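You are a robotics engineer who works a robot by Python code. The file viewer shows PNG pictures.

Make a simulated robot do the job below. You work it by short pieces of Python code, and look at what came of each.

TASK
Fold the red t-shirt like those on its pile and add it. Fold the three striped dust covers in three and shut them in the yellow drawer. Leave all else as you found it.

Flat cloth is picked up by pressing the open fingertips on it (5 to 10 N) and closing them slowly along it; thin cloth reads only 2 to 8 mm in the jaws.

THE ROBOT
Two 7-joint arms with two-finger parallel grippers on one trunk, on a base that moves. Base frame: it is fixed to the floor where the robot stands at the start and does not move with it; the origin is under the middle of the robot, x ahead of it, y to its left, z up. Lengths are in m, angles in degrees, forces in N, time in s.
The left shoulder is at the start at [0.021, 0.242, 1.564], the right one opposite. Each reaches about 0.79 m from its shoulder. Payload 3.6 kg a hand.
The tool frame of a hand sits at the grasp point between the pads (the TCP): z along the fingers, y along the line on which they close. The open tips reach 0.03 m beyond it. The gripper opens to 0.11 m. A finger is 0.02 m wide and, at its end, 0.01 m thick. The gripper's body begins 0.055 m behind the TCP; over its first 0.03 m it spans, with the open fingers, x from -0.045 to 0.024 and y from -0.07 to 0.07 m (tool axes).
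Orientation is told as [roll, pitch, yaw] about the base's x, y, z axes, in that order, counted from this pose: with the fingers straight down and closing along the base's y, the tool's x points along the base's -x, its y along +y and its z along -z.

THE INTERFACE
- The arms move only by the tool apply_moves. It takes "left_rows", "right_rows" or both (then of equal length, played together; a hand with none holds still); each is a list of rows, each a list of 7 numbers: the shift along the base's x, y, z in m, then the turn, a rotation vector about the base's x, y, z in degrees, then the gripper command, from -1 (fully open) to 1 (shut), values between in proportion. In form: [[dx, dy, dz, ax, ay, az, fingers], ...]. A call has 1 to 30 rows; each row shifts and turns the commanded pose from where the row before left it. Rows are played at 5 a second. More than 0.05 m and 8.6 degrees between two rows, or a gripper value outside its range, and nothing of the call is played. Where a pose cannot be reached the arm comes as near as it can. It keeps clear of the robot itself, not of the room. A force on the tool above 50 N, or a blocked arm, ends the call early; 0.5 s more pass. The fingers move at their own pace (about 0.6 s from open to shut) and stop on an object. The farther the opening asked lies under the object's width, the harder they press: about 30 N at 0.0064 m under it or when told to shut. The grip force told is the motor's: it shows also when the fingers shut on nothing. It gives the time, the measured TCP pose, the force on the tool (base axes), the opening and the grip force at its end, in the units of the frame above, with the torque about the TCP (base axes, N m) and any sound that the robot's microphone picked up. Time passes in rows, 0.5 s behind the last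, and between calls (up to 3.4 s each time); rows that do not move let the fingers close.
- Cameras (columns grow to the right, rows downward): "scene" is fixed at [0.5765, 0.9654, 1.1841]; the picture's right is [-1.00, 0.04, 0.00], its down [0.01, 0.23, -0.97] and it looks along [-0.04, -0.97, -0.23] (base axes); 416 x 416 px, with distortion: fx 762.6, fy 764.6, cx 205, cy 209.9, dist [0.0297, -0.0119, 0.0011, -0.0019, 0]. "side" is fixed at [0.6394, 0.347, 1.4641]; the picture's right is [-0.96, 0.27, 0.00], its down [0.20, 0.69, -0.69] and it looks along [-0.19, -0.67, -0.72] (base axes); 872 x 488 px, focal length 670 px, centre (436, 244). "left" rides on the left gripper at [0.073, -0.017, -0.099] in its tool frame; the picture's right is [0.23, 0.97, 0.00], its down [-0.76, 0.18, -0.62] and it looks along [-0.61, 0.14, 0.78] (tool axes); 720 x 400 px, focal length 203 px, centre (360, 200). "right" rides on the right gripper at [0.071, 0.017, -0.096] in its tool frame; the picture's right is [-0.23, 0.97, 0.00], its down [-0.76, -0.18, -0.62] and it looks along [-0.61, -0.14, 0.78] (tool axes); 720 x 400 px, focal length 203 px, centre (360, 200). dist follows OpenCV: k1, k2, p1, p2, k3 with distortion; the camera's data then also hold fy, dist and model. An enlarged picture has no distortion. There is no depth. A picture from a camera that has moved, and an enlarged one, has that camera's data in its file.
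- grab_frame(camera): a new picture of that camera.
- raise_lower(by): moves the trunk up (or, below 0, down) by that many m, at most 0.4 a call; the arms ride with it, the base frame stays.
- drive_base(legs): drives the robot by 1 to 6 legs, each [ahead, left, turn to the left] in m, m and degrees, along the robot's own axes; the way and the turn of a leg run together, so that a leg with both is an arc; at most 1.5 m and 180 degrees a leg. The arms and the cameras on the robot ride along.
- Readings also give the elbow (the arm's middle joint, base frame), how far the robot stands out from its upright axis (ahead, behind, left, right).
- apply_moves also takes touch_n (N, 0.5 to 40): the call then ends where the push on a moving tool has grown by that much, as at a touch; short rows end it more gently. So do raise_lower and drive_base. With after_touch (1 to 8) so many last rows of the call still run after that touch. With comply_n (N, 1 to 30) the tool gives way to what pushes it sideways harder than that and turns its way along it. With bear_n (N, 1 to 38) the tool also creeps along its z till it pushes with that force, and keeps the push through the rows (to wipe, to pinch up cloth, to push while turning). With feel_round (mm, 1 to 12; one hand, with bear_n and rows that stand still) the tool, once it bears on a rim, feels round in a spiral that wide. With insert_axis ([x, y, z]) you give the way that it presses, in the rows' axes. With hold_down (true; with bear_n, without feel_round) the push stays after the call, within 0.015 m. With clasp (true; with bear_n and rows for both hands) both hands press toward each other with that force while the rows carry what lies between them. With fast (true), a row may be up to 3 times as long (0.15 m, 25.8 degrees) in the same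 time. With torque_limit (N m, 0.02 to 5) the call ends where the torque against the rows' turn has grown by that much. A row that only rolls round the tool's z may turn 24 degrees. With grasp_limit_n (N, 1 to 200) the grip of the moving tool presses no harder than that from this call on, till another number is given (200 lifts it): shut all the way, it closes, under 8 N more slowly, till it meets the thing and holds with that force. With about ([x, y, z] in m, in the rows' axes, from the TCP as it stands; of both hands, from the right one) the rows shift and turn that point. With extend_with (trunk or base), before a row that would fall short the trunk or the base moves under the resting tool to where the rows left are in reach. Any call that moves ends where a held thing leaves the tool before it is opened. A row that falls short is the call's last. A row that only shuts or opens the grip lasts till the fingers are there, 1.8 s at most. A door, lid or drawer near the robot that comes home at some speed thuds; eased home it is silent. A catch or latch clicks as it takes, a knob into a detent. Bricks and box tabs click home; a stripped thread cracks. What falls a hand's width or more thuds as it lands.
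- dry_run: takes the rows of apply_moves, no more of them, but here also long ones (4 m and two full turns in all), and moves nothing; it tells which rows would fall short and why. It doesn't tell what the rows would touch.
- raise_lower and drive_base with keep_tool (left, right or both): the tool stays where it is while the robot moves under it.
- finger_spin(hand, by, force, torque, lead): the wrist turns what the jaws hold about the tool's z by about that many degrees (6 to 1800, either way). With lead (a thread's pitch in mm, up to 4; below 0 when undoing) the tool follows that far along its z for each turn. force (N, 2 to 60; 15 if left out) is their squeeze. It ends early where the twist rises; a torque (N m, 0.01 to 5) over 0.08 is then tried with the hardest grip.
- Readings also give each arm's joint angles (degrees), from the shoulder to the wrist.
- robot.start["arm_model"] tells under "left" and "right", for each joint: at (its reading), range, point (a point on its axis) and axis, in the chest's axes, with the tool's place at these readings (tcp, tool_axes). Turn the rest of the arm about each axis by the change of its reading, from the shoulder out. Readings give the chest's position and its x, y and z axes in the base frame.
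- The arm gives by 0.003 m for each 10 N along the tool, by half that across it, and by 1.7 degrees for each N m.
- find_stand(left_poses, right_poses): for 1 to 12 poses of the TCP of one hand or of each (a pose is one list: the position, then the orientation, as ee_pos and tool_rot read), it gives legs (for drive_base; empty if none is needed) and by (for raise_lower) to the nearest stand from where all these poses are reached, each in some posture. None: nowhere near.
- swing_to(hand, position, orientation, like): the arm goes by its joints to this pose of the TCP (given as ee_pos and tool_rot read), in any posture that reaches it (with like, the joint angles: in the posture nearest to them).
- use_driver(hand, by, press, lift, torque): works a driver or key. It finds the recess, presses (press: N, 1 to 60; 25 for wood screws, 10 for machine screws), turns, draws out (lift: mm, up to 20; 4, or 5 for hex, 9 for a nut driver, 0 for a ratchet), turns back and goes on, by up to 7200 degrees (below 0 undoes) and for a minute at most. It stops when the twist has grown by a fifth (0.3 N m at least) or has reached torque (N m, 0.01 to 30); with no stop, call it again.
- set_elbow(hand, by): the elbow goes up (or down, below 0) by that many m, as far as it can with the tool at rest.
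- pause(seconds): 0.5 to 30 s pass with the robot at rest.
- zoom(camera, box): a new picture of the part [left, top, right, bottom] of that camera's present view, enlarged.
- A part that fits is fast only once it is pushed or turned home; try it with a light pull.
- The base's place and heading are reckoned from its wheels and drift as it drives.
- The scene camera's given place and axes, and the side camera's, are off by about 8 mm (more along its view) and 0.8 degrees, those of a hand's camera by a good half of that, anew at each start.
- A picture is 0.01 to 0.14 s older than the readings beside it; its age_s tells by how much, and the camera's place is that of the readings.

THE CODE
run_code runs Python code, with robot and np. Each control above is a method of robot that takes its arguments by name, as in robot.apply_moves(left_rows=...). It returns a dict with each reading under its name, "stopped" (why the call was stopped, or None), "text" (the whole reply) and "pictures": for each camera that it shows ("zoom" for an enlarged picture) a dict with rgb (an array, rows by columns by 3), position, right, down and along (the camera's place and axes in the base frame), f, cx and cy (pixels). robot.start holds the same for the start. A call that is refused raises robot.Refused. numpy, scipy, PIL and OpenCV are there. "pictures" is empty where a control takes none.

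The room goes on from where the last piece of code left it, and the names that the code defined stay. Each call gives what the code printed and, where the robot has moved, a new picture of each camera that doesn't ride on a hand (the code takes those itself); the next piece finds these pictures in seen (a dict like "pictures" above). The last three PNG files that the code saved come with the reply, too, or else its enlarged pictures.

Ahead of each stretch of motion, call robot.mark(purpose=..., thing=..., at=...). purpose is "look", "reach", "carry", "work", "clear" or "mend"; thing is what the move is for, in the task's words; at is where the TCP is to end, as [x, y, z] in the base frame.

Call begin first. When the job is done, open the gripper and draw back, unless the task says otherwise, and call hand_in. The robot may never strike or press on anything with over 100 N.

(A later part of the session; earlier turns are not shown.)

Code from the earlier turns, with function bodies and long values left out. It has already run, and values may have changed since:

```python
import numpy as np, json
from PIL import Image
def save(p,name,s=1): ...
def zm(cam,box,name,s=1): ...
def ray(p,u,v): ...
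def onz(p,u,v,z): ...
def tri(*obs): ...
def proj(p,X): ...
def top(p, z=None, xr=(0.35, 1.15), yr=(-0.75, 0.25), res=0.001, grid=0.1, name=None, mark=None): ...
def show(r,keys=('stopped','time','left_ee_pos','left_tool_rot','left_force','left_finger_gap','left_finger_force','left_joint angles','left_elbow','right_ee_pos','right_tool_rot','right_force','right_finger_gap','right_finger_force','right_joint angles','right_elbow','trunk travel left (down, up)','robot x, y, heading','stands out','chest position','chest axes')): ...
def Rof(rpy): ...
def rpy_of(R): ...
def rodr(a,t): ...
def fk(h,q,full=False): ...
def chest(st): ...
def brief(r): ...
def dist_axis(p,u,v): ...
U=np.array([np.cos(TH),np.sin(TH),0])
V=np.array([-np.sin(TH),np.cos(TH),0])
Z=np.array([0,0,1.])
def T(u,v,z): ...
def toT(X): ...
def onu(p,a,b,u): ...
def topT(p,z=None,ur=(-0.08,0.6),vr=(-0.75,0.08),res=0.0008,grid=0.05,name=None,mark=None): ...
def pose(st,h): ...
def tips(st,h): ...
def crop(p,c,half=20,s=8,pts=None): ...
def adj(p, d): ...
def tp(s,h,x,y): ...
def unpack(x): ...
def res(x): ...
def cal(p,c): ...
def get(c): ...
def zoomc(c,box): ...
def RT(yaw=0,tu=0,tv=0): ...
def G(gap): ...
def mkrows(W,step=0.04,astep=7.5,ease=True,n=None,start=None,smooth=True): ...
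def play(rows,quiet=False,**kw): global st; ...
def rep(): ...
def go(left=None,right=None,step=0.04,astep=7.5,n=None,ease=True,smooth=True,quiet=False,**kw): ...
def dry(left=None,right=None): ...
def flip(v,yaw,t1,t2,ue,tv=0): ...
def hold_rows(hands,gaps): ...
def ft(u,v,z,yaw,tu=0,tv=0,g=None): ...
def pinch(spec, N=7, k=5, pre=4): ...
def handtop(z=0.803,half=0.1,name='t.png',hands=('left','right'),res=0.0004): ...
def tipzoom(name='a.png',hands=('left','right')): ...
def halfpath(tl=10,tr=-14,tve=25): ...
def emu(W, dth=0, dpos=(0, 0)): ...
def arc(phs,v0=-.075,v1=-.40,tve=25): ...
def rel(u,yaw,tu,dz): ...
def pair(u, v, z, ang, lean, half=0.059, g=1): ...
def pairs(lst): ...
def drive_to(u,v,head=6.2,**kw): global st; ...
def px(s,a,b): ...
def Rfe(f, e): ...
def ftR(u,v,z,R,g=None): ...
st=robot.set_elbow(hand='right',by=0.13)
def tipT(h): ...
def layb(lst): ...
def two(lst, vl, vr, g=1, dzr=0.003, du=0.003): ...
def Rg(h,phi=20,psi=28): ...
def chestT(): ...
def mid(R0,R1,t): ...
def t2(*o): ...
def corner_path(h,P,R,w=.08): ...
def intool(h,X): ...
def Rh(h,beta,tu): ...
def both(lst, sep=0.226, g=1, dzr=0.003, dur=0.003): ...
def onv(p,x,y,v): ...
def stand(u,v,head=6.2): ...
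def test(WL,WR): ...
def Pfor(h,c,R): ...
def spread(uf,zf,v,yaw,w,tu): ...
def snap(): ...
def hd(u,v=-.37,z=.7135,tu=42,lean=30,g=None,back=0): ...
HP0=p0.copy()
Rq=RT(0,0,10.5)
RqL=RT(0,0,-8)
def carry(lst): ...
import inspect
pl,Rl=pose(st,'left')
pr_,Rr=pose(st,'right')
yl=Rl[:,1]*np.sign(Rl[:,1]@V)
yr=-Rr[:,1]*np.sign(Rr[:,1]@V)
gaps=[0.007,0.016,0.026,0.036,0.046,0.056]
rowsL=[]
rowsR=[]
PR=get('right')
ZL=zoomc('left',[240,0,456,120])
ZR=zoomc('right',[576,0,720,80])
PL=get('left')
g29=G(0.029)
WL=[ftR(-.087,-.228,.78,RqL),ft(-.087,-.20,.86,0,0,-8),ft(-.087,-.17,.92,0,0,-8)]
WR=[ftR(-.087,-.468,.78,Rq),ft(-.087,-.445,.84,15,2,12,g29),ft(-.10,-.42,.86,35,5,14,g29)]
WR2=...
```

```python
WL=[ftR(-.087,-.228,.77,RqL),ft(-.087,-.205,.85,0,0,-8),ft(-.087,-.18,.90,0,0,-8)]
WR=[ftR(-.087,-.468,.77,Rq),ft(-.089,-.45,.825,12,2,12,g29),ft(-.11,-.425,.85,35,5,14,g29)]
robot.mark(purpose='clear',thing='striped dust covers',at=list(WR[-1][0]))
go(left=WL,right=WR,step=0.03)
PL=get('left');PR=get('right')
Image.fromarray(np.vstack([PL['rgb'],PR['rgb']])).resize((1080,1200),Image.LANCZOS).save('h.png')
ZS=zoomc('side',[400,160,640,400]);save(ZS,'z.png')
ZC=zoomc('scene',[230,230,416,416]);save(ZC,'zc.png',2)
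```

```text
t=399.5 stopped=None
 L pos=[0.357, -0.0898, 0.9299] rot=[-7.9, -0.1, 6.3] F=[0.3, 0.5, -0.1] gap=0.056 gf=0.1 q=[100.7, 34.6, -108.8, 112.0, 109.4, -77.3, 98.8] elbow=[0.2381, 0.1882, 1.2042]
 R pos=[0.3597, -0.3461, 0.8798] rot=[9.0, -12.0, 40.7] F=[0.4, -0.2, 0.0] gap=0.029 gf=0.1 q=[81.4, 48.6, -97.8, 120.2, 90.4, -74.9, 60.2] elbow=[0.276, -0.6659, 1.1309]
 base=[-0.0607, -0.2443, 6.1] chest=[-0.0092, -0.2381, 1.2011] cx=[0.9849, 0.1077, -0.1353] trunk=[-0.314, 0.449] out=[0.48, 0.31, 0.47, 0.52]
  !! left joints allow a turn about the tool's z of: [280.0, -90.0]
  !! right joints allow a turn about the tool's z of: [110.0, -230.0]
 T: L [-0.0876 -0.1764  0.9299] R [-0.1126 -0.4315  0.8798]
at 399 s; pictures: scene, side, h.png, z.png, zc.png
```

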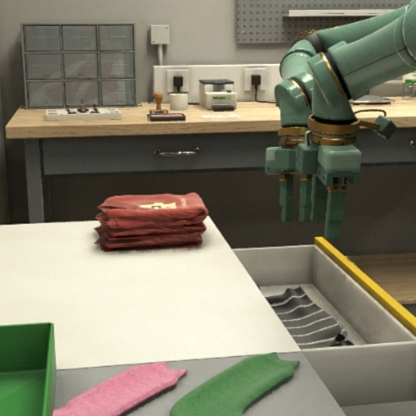

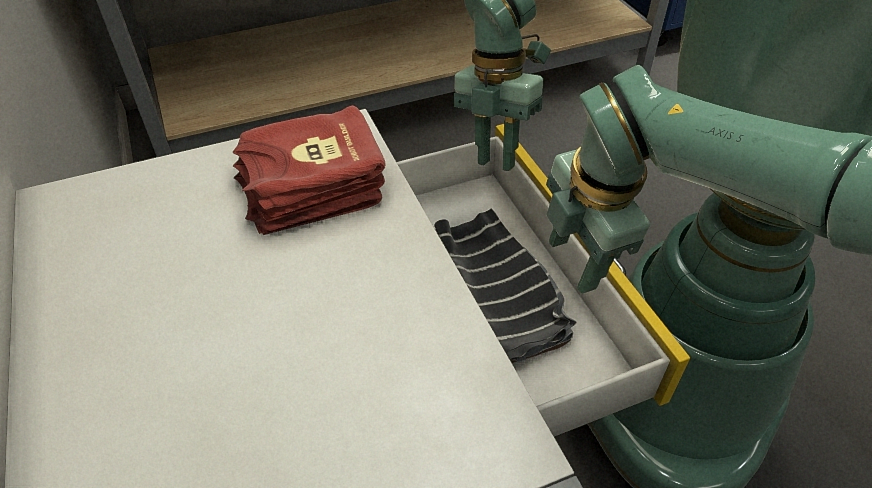

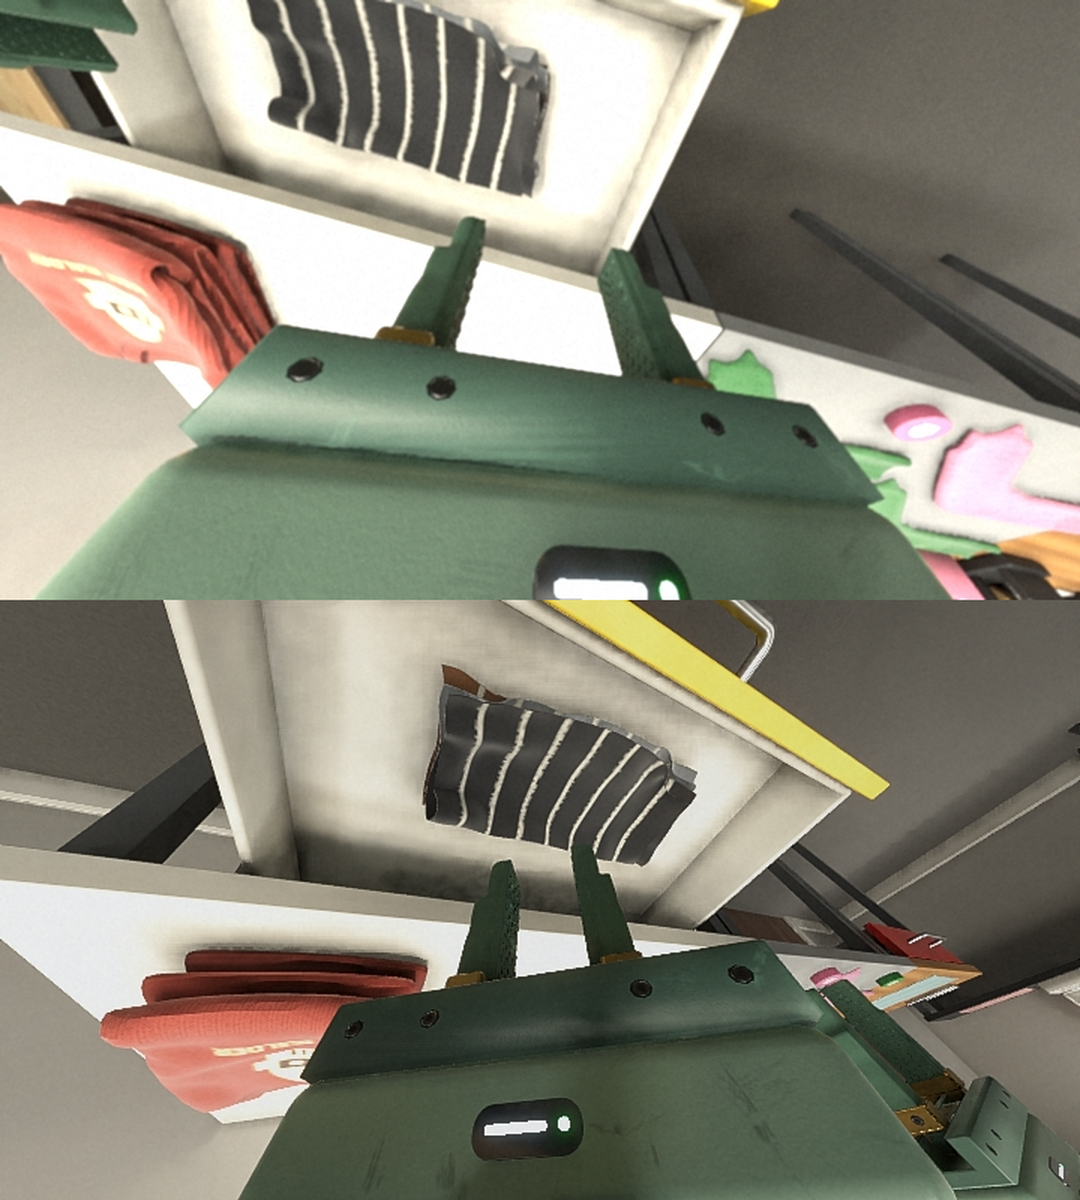

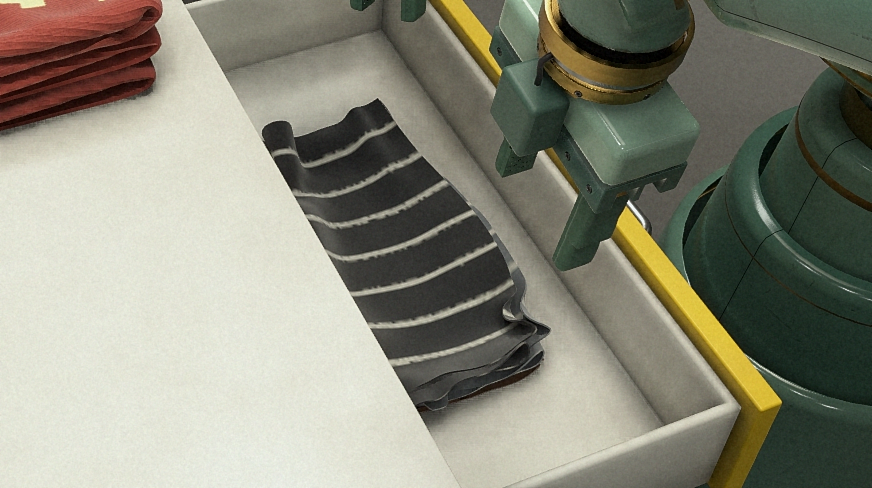

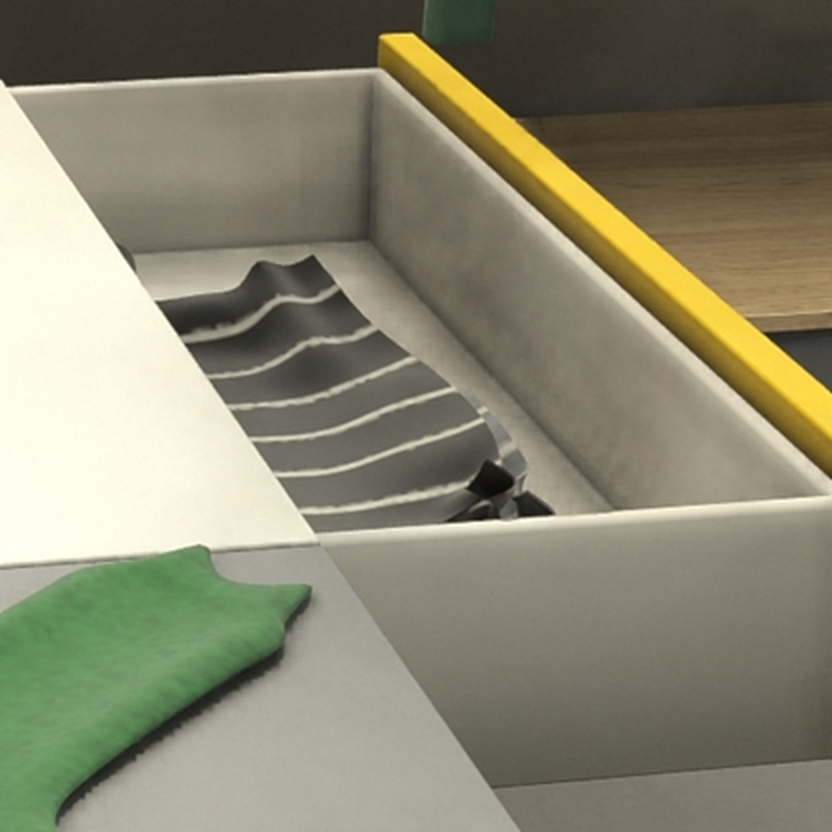

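```python
save(zoomc('right',[260,20,490,190]),'a.png',1.6)
save(zoomc('left',[160,0,400,140]),'b.png',1.6)
save(zoomc('side',[480,290,600,380]),'c.png',1.3)
```

```text
at 399 s; pictures: a.png, b.png, c.png
```

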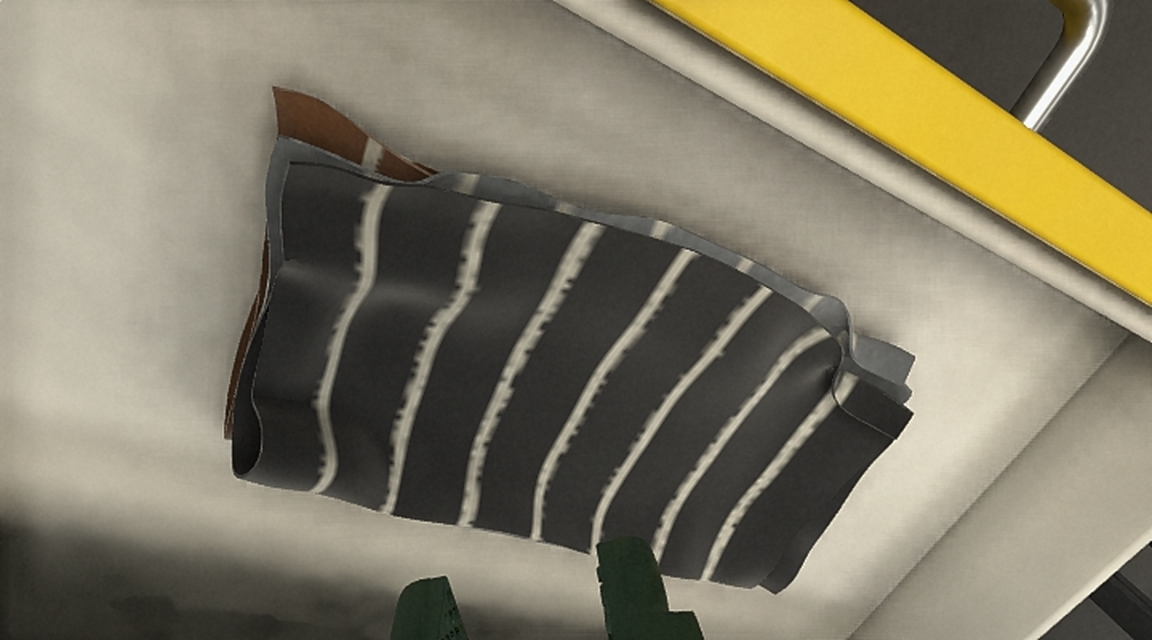

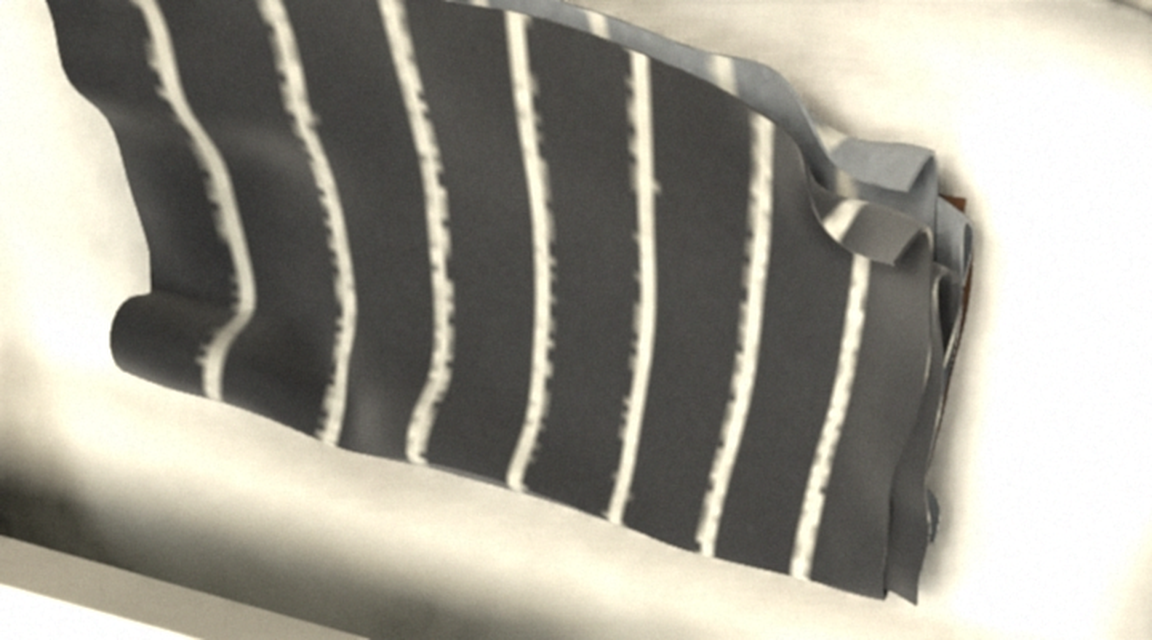

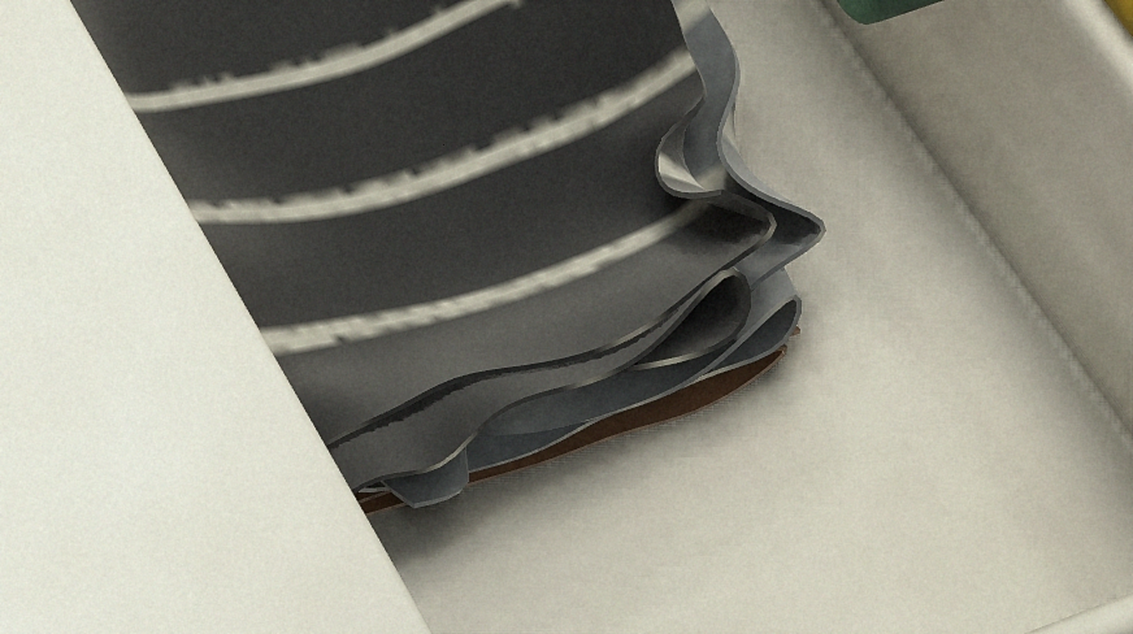

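```python
WR=[ft(-.245,-.405,.80,80,18,27,g29),hd(-.255,back=.04,g=g29)]
t=dry(right=WR+[hd(-.255,g=g29)])
if 'every row' in t:
    robot.mark(purpose='reach',thing='yellow drawer',at=list(hd(-.255)[0]))
    go(right=WR,step=0.03,astep=6.5)
    PR=get('right')
    im=Image.fromarray(PR['rgb']).resize((1440,800),Image.LANCZOS)
    from PIL import ImageDraw
    d=ImageDraw.Draw(im)
    def proj(P,X):
        x=np.array(X)-np.array(P['position']);zz=x@np.array(P['along'])
        return (P['cx']+P['f']*(x@np.array(P['right']))/zz,P['cy']+P['f']*(x@np.array(P['down']))/zz)
    for v in np.arange(-.42,-.28,.02):
        a,b=proj(PR,T(-.255,v,.7135));d.ellipse([2*a-3,2*b-3,2*a+3,2*b+3],fill=(255,0,0))
    im.save('h.png')
```

```text
every row is in reach
t=402.9 stopped=None
 L pos=[0.3569, -0.0898, 0.9297] rot=[-7.9, 0.0, 6.4] F=[0.0, 0.3, -0.3] gap=0.056 gf=0.0 q=[100.8, 34.6, -108.8, 112.0, 109.4, -77.4, 98.9] elbow=[0.238, 0.188, 1.2032]
 R pos=[0.1817, -0.3321, 0.7498] rot=[-46.3, -21.6, 117.6] F=[1.7, -1.0, -0.8] gap=0.029 gf=0.0 q=[36.2, 50.4, -113.4, 124.5, -27.3, -64.0, 44.2] elbow=[0.1548, -0.688, 0.9999]
 base=[-0.0607, -0.2443, 6.1] chest=[-0.0093, -0.2383, 1.2005] cx=[0.9849, 0.1077, -0.1356] trunk=[-0.314, 0.449] out=[0.48, 0.31, 0.47, 0.54]
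  !! right joints allow a turn about the tool's z of: [290.0, -240.0]
 T: L [-0.0877 -0.1764  0.9297] R [-0.288  -0.3983  0.7498]
at 403 s; pictures: scene, side, h.png
```

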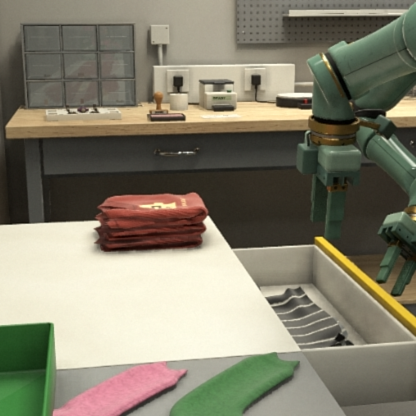

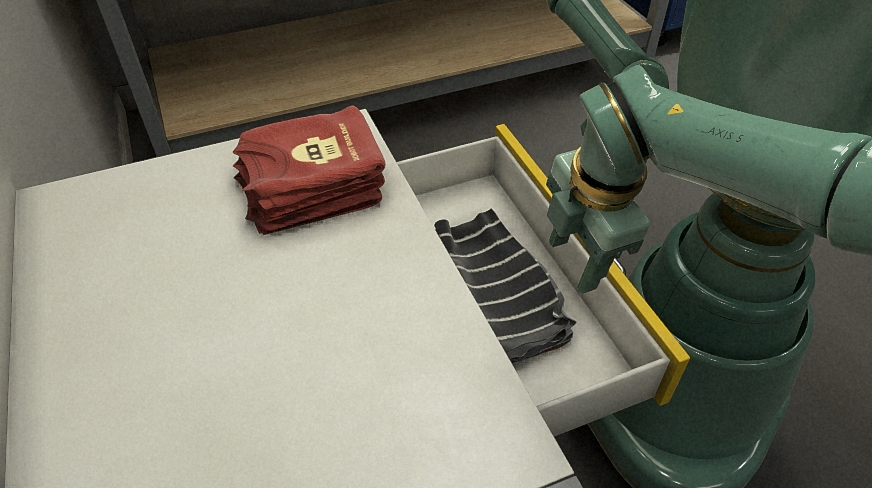

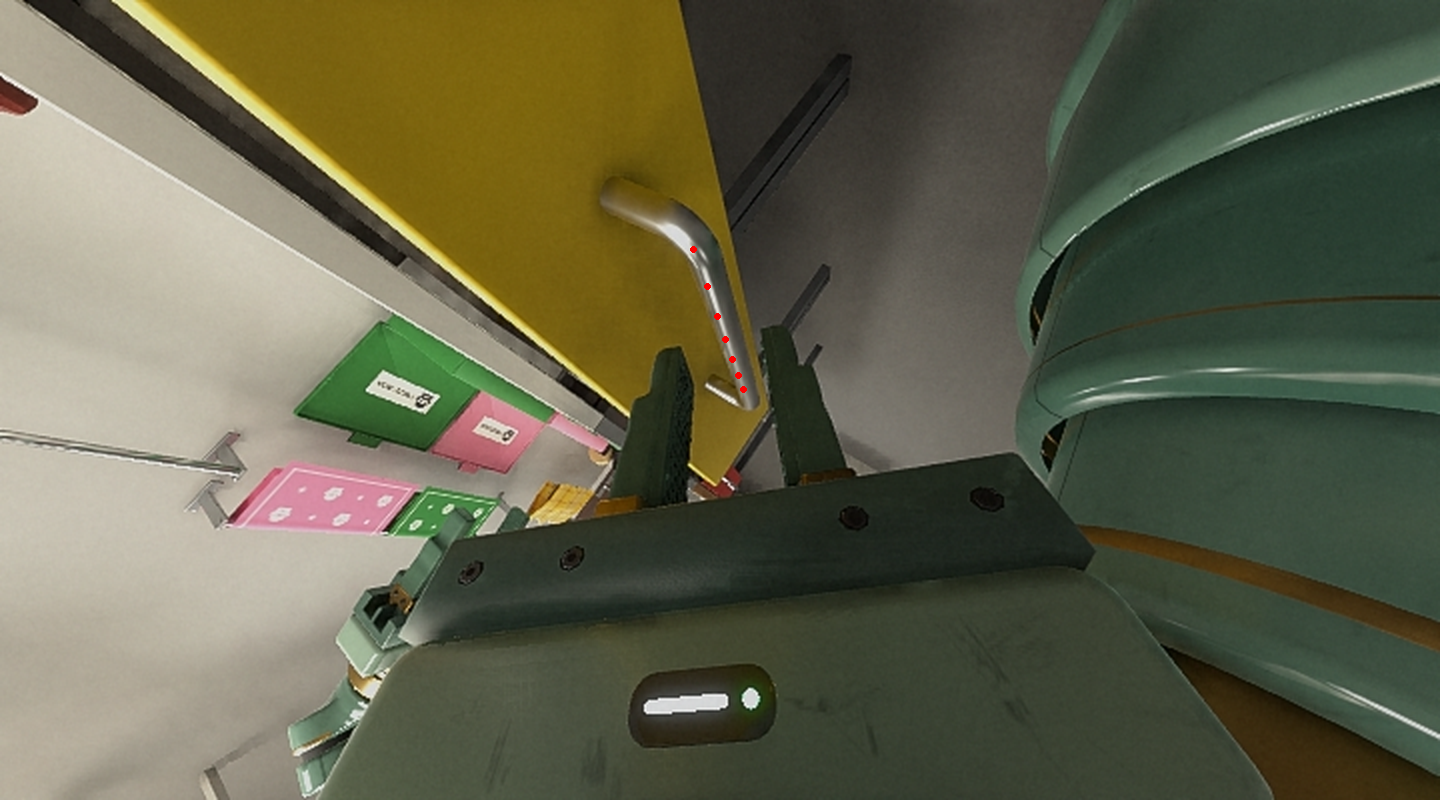

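```python
robot.mark(purpose='reach',thing='yellow drawer',at=list(hd(-.255)[0]))
ok=go(right=[hd(-.255,g=g29)],step=0.015,quiet=True)
print(ok,st['right_force'] if 'right_force' in st else '')
if ok:
    play(hold_rows(['right'],[0]))
    print([k for k in st.keys()])
```

```text
True [1.6, -1.1, -1.1]
t=405.6 stopped=None
 L pos=[0.3569, -0.0898, 0.9297] rot=[-7.9, 0.0, 6.4] F=[0.0, 0.4, -0.2] gap=0.056 gf=0.0 q=[100.8, 34.6, -108.8, 112.0, 109.4, -77.3, 98.9] elbow=[0.238, 0.187, 1.203]
 R pos=[0.2031, -0.3093, 0.7225] rot=[-46.0, -21.7, 117.0] F=[-0.3, -1.3, -1.0] gap=0.0118 gf=24.3 q=[37.9, 44.1, -112.4, 116.8, -24.5, -62.1, 45.7] elbow=[0.1698, -0.661, 0.9832]
 base=[-0.0607, -0.2443, 6.1] chest=[-0.0094, -0.2383, 1.2007] cx=[0.9849, 0.1077, -0.1355] trunk=[-0.314, 0.449] out=[0.48, 0.31, 0.47, 0.51]
  !! left_mean force: [-0.04, 0.3, -0.18]
  !! right_mean force: [0.84, -1.16, -1.08]
  !! right joints allow a turn about the tool's z of: [280.0, -250.0]
 T: L [-0.0877 -0.1764  0.9297] R [-0.2643 -0.378   0.7225]
['stopped', 'text', 'time', 'left_ee_pos', 'left_tool_rot', 'left_force', 'left_mean force', 'left_ft_torque', 'left_finger_gap', 'left_finger_force', 'left_joint angles', 'left_elbow', 'right_ee_pos', 'right_tool_rot', 'right_force', 'right_mean force', 'right_ft_torque', 'right_finger_gap', 'right_finger_force', 'right_joint angles', 'right_elbow', "right joints allow a turn about the tool's z of", 'trunk travel left (down, up)', 'robot x, y, heading', 'stands out', 'chest position', 'chest axes', 'pictures']
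at 406 s; pictures: scene, side
```

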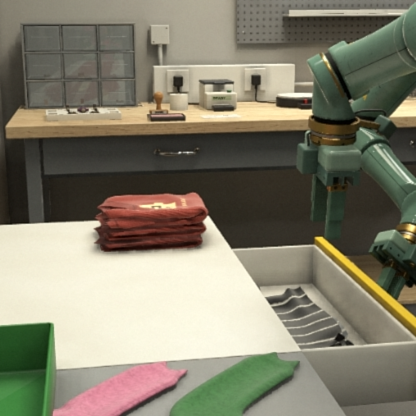

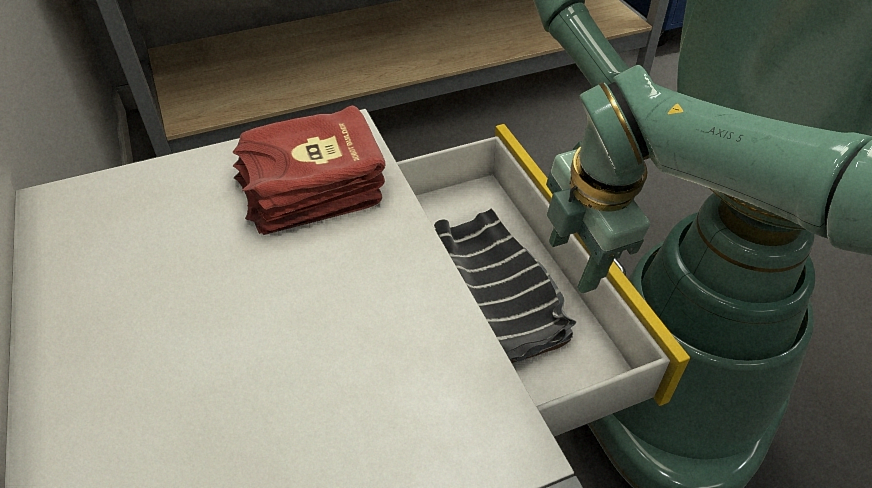

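```python
p0,R0h=pose(st,'right')
D=HP0-p0;L=np.linalg.norm(D);dv=D/L;print(L,toT(p0+dv)-toT(p0))
steps=np.array([.004,.008,.012,.016,.018,.02,.02,.02,.02,.018,.016,.013,.01,.007,.005]);steps*= (L-0.018)/steps.sum()
robot.mark(purpose='work',thing='yellow drawer',at=list(HP0))
ok=play({'right_rows':[list((dv*s).round(5))+[0,0,0,1.0] for s in steps]},comply_n=8)
p1,_=pose(st,'right');rem=(HP0-p1)@dv;print('rem',rem)
if ok and 0.008<rem<0.03:
    n=6;s=(rem+0.005)/n
    play({'right_rows':[list((dv*s).round(5))+[0,0,0,1.0] for _ in range(n)]},touch_n=7)
    p1,_=pose(st,'right');print('rem',(HP0-p1)@dv);print(st['text'][:600])
```

```text
0.2246107076699595 [ 1.     -0.0003  0.0053]
t=409.0 stopped=None
 L pos=[0.3569, -0.0897, 0.9297] rot=[-7.9, 0.0, 6.4] F=[-0.1, 0.5, -0.2] gap=0.056 gf=0.0 q=[100.8, 34.6, -108.8, 112.0, 109.4, -77.4, 98.9] elbow=[0.238, 0.187, 1.203]
 R pos=[0.4088, -0.2866, 0.7236] rot=[-45.8, -21.9, 117.3] F=[-1.4, -0.1, -0.9] gap=0.0118 gf=24.1 q=[58.2, 36.6, -106.8, 93.8, -8.9, -32.4, 34.5] elbow=[0.2538, -0.6171, 1.022]
 base=[-0.0607, -0.2443, 6.1] chest=[-0.0093, -0.2382, 1.2007] cx=[0.9849, 0.1078, -0.1356] trunk=[-0.314, 0.449] out=[0.49, 0.31, 0.47, 0.48]
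  !! right joints allow a turn about the tool's z of: [260.0, -260.0]
 T: L [-0.0876 -0.1763  0.9297] R [-0.0573 -0.3776  0.7236]
rem 0.01765944304769447
t=411.0 stopped=stopped in row 6 (right hand): the force on the tool changed by as much as was asked; the commanded pose now lies on the row's line, as far along as the tool got
 L pos=[0.3568, -0.0899, 0.9298] rot=[-7.9, 0.0, 6.4] F=[-0.1, 0.1, -0.2] gap=0.056 gf=0.0 q=[100.8, 34.6, -108.8, 112.0, 109.4, -77.4, 98.9] elbow=[0.238, 0.187, 1.203]
 R pos=[0.4266, -0.2846, 0.7238] rot=[-45.8, -21.8, 117.1] F=[-1.9, -2.8, -1.0] gap=0.0118 gf=23.9 q=[59.7, 35.1, -106.8, 90.4, -7.6, -29.8, 33.4] elbow=[0.26, -0.6089, 1.024]
 base=[-0.0606, -0.2443, 6.1] chest=[-0.0095, -0.2384, 1.2007] cx=[0.9849, 0.1078, -0.1352] trunk=[-0.314, 0.449] out=[0.51, 0.31, 0.47, 0.47]
  !! right joints allow a turn about the tool's z of: [260.0, -260.0]
  !! heard: thud
  !! stopped in row 6 (right hand): the force on the tool changed by as much as was asked; the commanded pose now lies on the row's line, as far along as the tool got
 T: L [-0.0878 -0.1765  0.9298] R [-0.0394 -0.3776  0.7238]
rem -0.00025323814964144065
time: 411.0
left_ee_pos: [0.3568, -0.0899, 0.9298]
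left_tool_rot: [-7.9, 0.0, 6.4]
left_force: [-0.1, 0.1, -0.2]
left_ft_torque: [-0.02, 0.01, 0.01]
left_finger_gap: 0.056
left_finger_force: 0.0
left_joint angles: [100.8, 34.6, -108.8, 112.0, 109.4, -77.4, 98.9]
left_elbow: [0.238, 0.187, 1.203]
right_ee_pos: [0.4266, -0.2846, 0.7238]
right_tool_rot: [-45.8, -21.8, 117.1]
right_force: [-1.9, -2.8, -1.0]
right_ft_torque: [0.11, 0.21, 0.31]
right_finger_gap: 0.0118
right_finger_force: 23.9
right_joint angles: [59.7, 35.1, -106.8, 90.4, -7.6, -29.8, 33.4]
right_elbow: [0.26, -0.6089, 1.024]
right
at 411 s; pictures: scene, side
```

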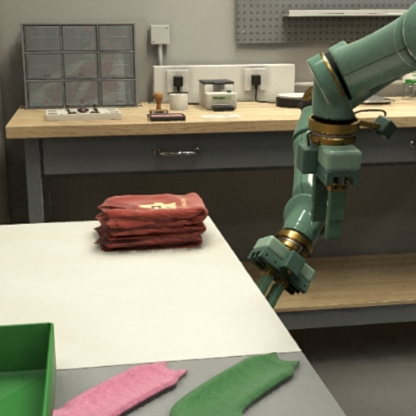

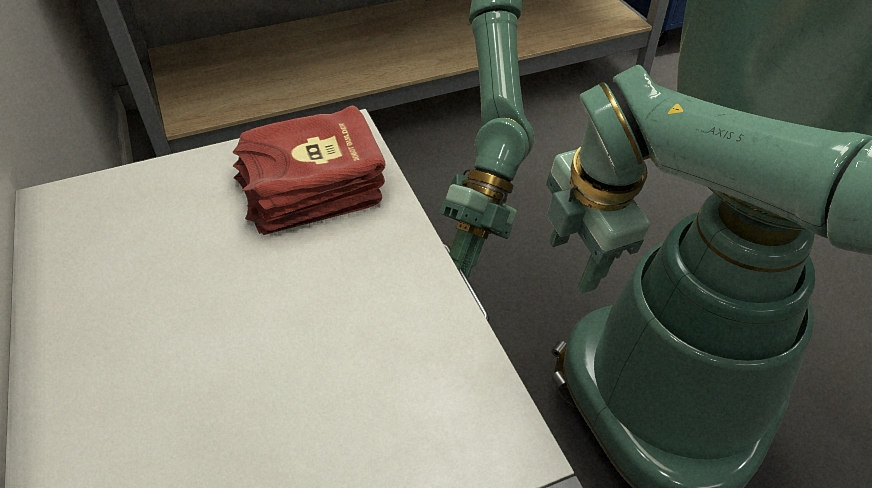

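```python
print(st['text'][-500:])
p1,R1=pose(st,'right');f=R1[:,2]
W=[(p1-0.04*f,R1,g29),(p1-0.075*f-0.02*U,R1,G(0.06)),(p1-0.11*f-0.05*U,R1,-1.0)]
t=dry(right=W)
if 'every row' in t:
    robot.mark(purpose='clear',thing='yellow drawer',at=list(W[-1][0]))
    play(hold_rows(['right'],[0.029]),quiet=True)
    pl,Rl=pose(st,'left')
    go(right=W,left=[(pl,Rl,G(0.07)),(pl,Rl,G(0.09)),(pl,Rl,-1.0)],step=0.025)
    PL=get('left');PR=get('right')
    Image.fromarray(np.vstack([PL['rgb'],PR['rgb']])).resize((1260,1400),Image.LANCZOS).save('h.png')
```

```text
ght joints allow a turn about the tool's z of: [260.0, -260.0]
trunk travel left (down, up): [-0.314, 0.449]
robot x, y, heading: [-0.0606, -0.2443, 6.1]
stands out: [0.51, 0.31, 0.47, 0.47]
chest position: [-0.0095, -0.2384, 1.2007]
chest axes: [[0.9849, 0.1078, -0.1352], [-0.1088, 0.9941, 0.0001], [0.1344, 0.0147, 0.9908]]
heard: thud
stopped in row 6 (right hand): the force on the tool changed by as much as was asked; the commanded pose now lies on the row's line, as far along as the tool got
every row is in reach
t=413.6 stopped=None
 L pos=[0.3572, -0.0896, 0.9297] rot=[-8.0, 0.2, 6.3] F=[0.2, 0.1, -0.3] gap=0.11 gf=0.1 q=[100.8, 34.6, -108.7, 111.8, 109.8, -77.4, 98.6] elbow=[0.2379, 0.188, 1.2031]
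 R pos=[0.3184, -0.3511, 0.7952] rot=[-46.0, -21.7, 117.0] F=[1.5, -1.0, -1.1] gap=0.1098 gf=0.0 q=[57.3, 56.9, -109.3, 123.9, -8.7, -45.4, 33.0] elbow=[0.203, -0.7062, 1.0651]
 base=[-0.0607, -0.2443, 6.1] chest=[-0.0092, -0.2383, 1.2004] cx=[0.9849, 0.1078, -0.1357] trunk=[-0.314, 0.449] out=[0.48, 0.31, 0.47, 0.56]
  !! left joints allow a turn about the tool's z of: [280.0, -90.0]
  !! right joints allow a turn about the tool's z of: [260.0, -240.0]
 T: L [-0.0873 -0.1762  0.9297] R [-0.1542 -0.432   0.7952]
at 414 s; pictures: scene, side, h.png
```

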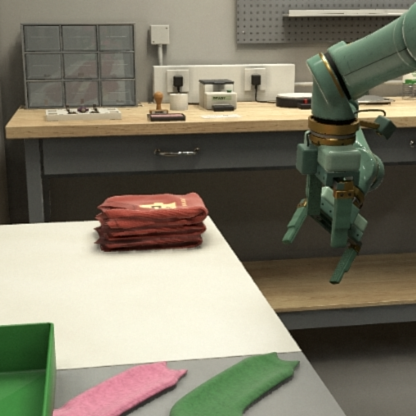

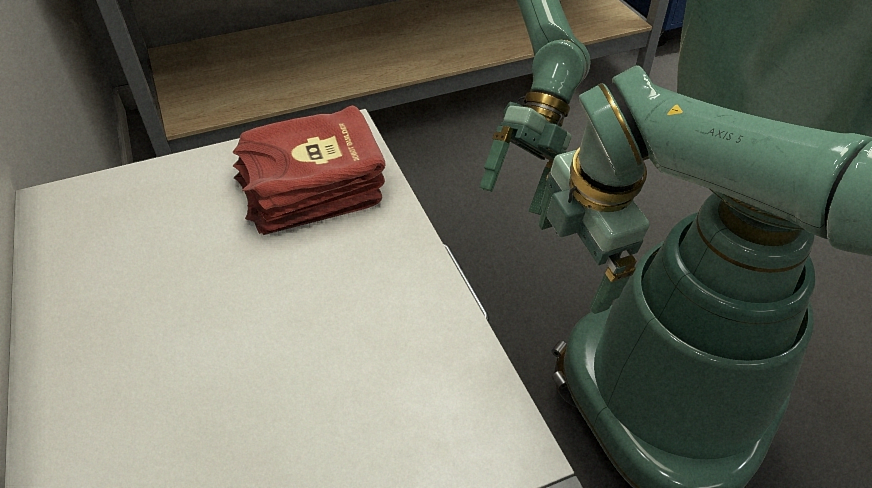

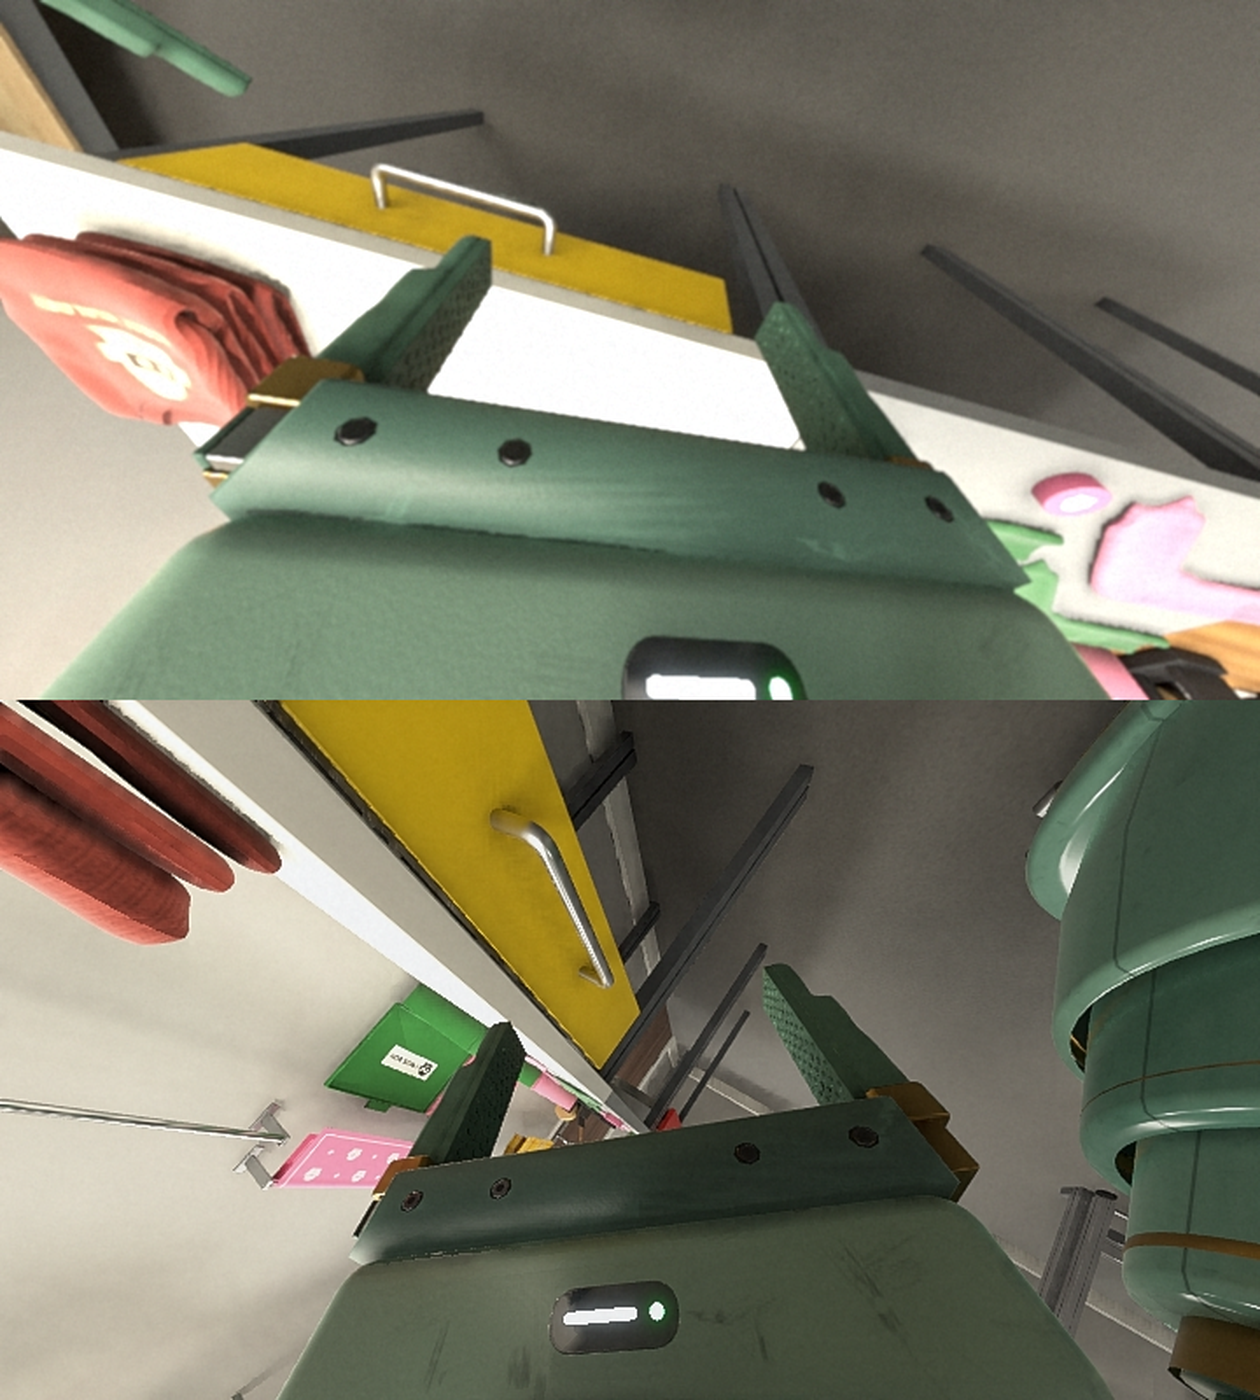

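```python
S0=robot.start['pictures']
A=np.hstack([S0['side']['rgb'],get('side')['rgb']])
Image.fromarray(A).save('a.png')
B=np.hstack([S0['scene']['rgb'],get('scene')['rgb']])
Image.fromarray(B).resize((1664,832),Image.LANCZOS).save('b.png')
PR=get('right');PL=get('left')
ims=[]
for P in (PR,PL):
    im=Image.fromarray(P['rgb']).resize((1440,800),Image.LANCZOS);d=ImageDraw.Draw(im)
    for v in np.arange(-.42,-.28,.02):
        a,b=proj(P,T(-.031,v,.7135));d.ellipse([2*a-2,2*b-2,2*a+2,2*b+2],fill=(255,0,0))
    ims.append(np.array(im)[0:500,300:1000])
Image.fromarray(np.hstack(ims)).save('c.png')
```

```text
at 414 s; pictures: a.png, b.png, c.png
```

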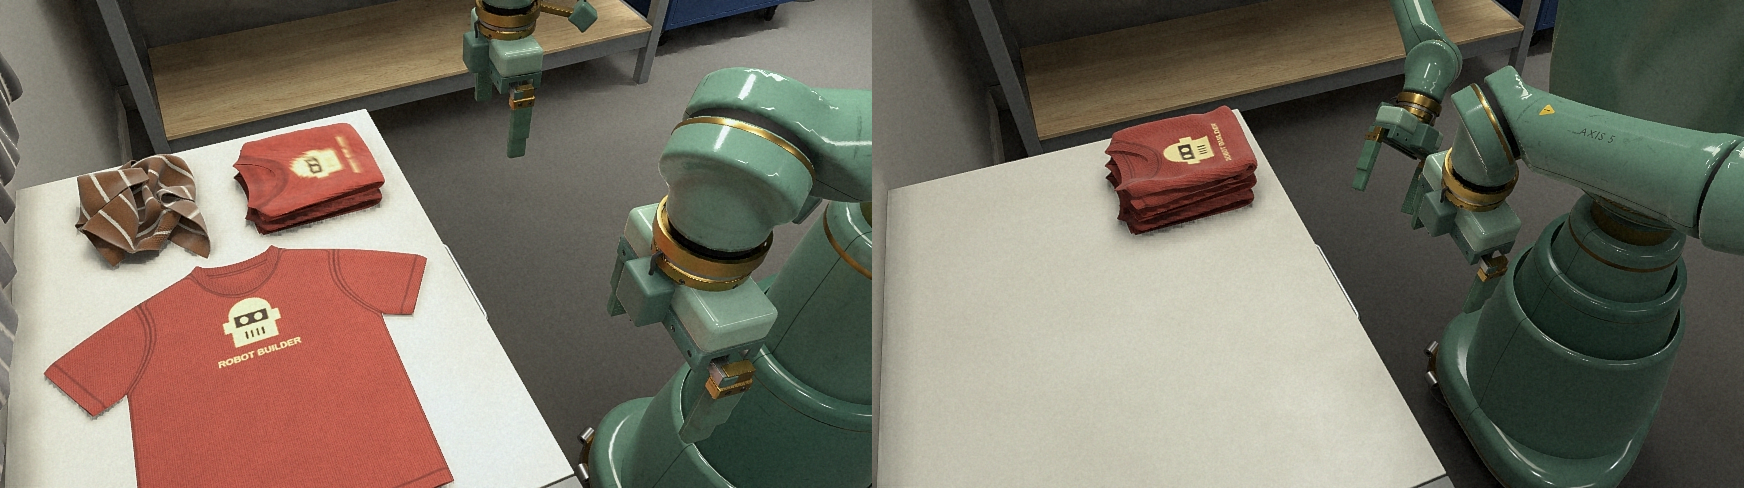

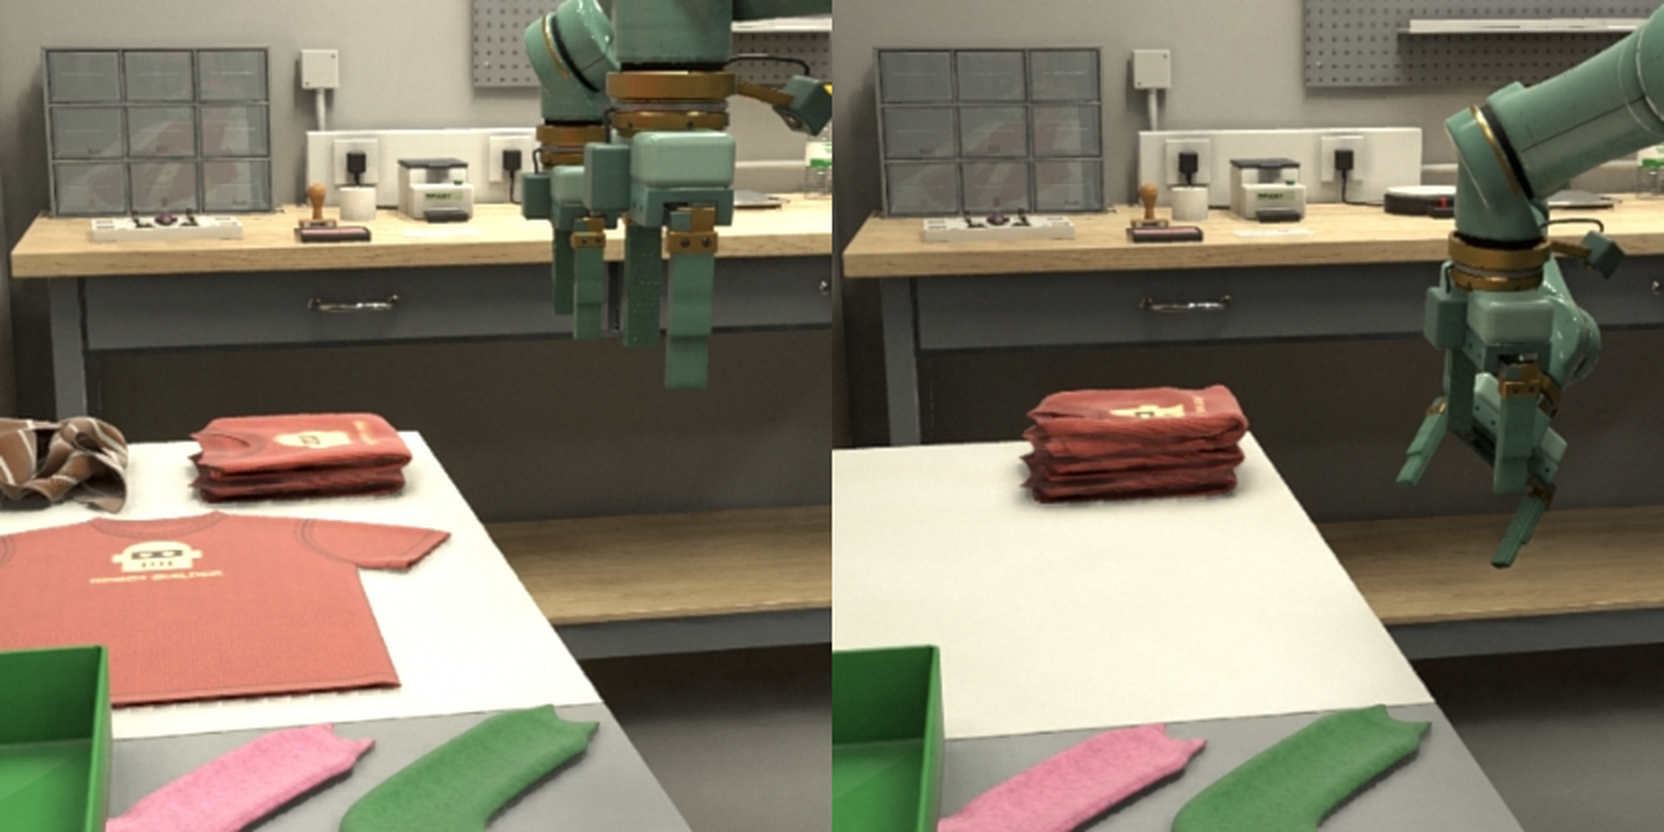

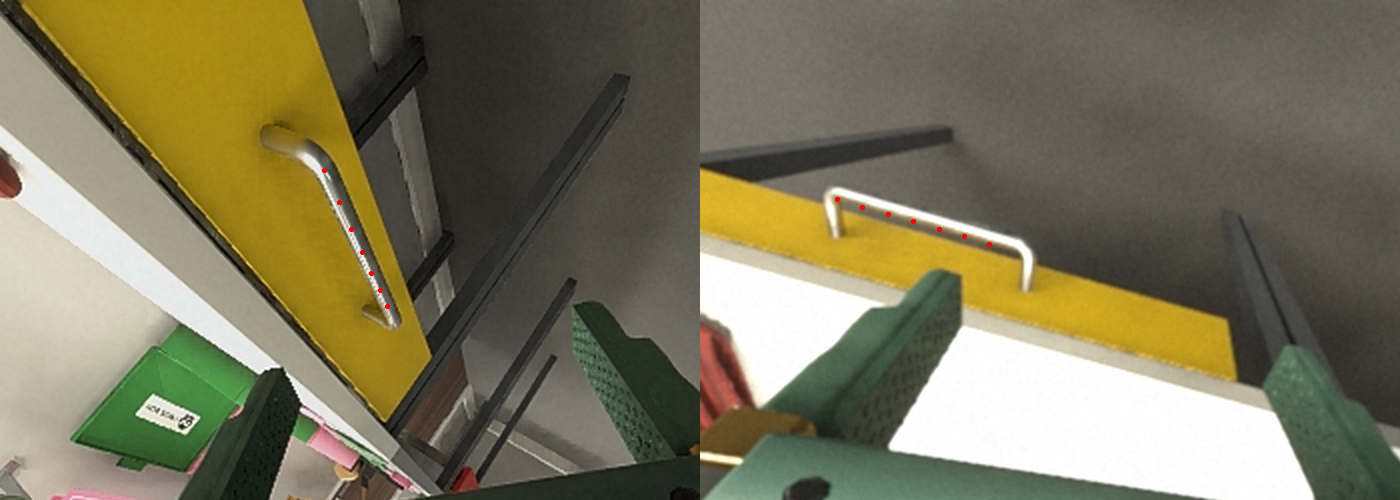

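Request:
hand_in()

```text
Handed in.
```

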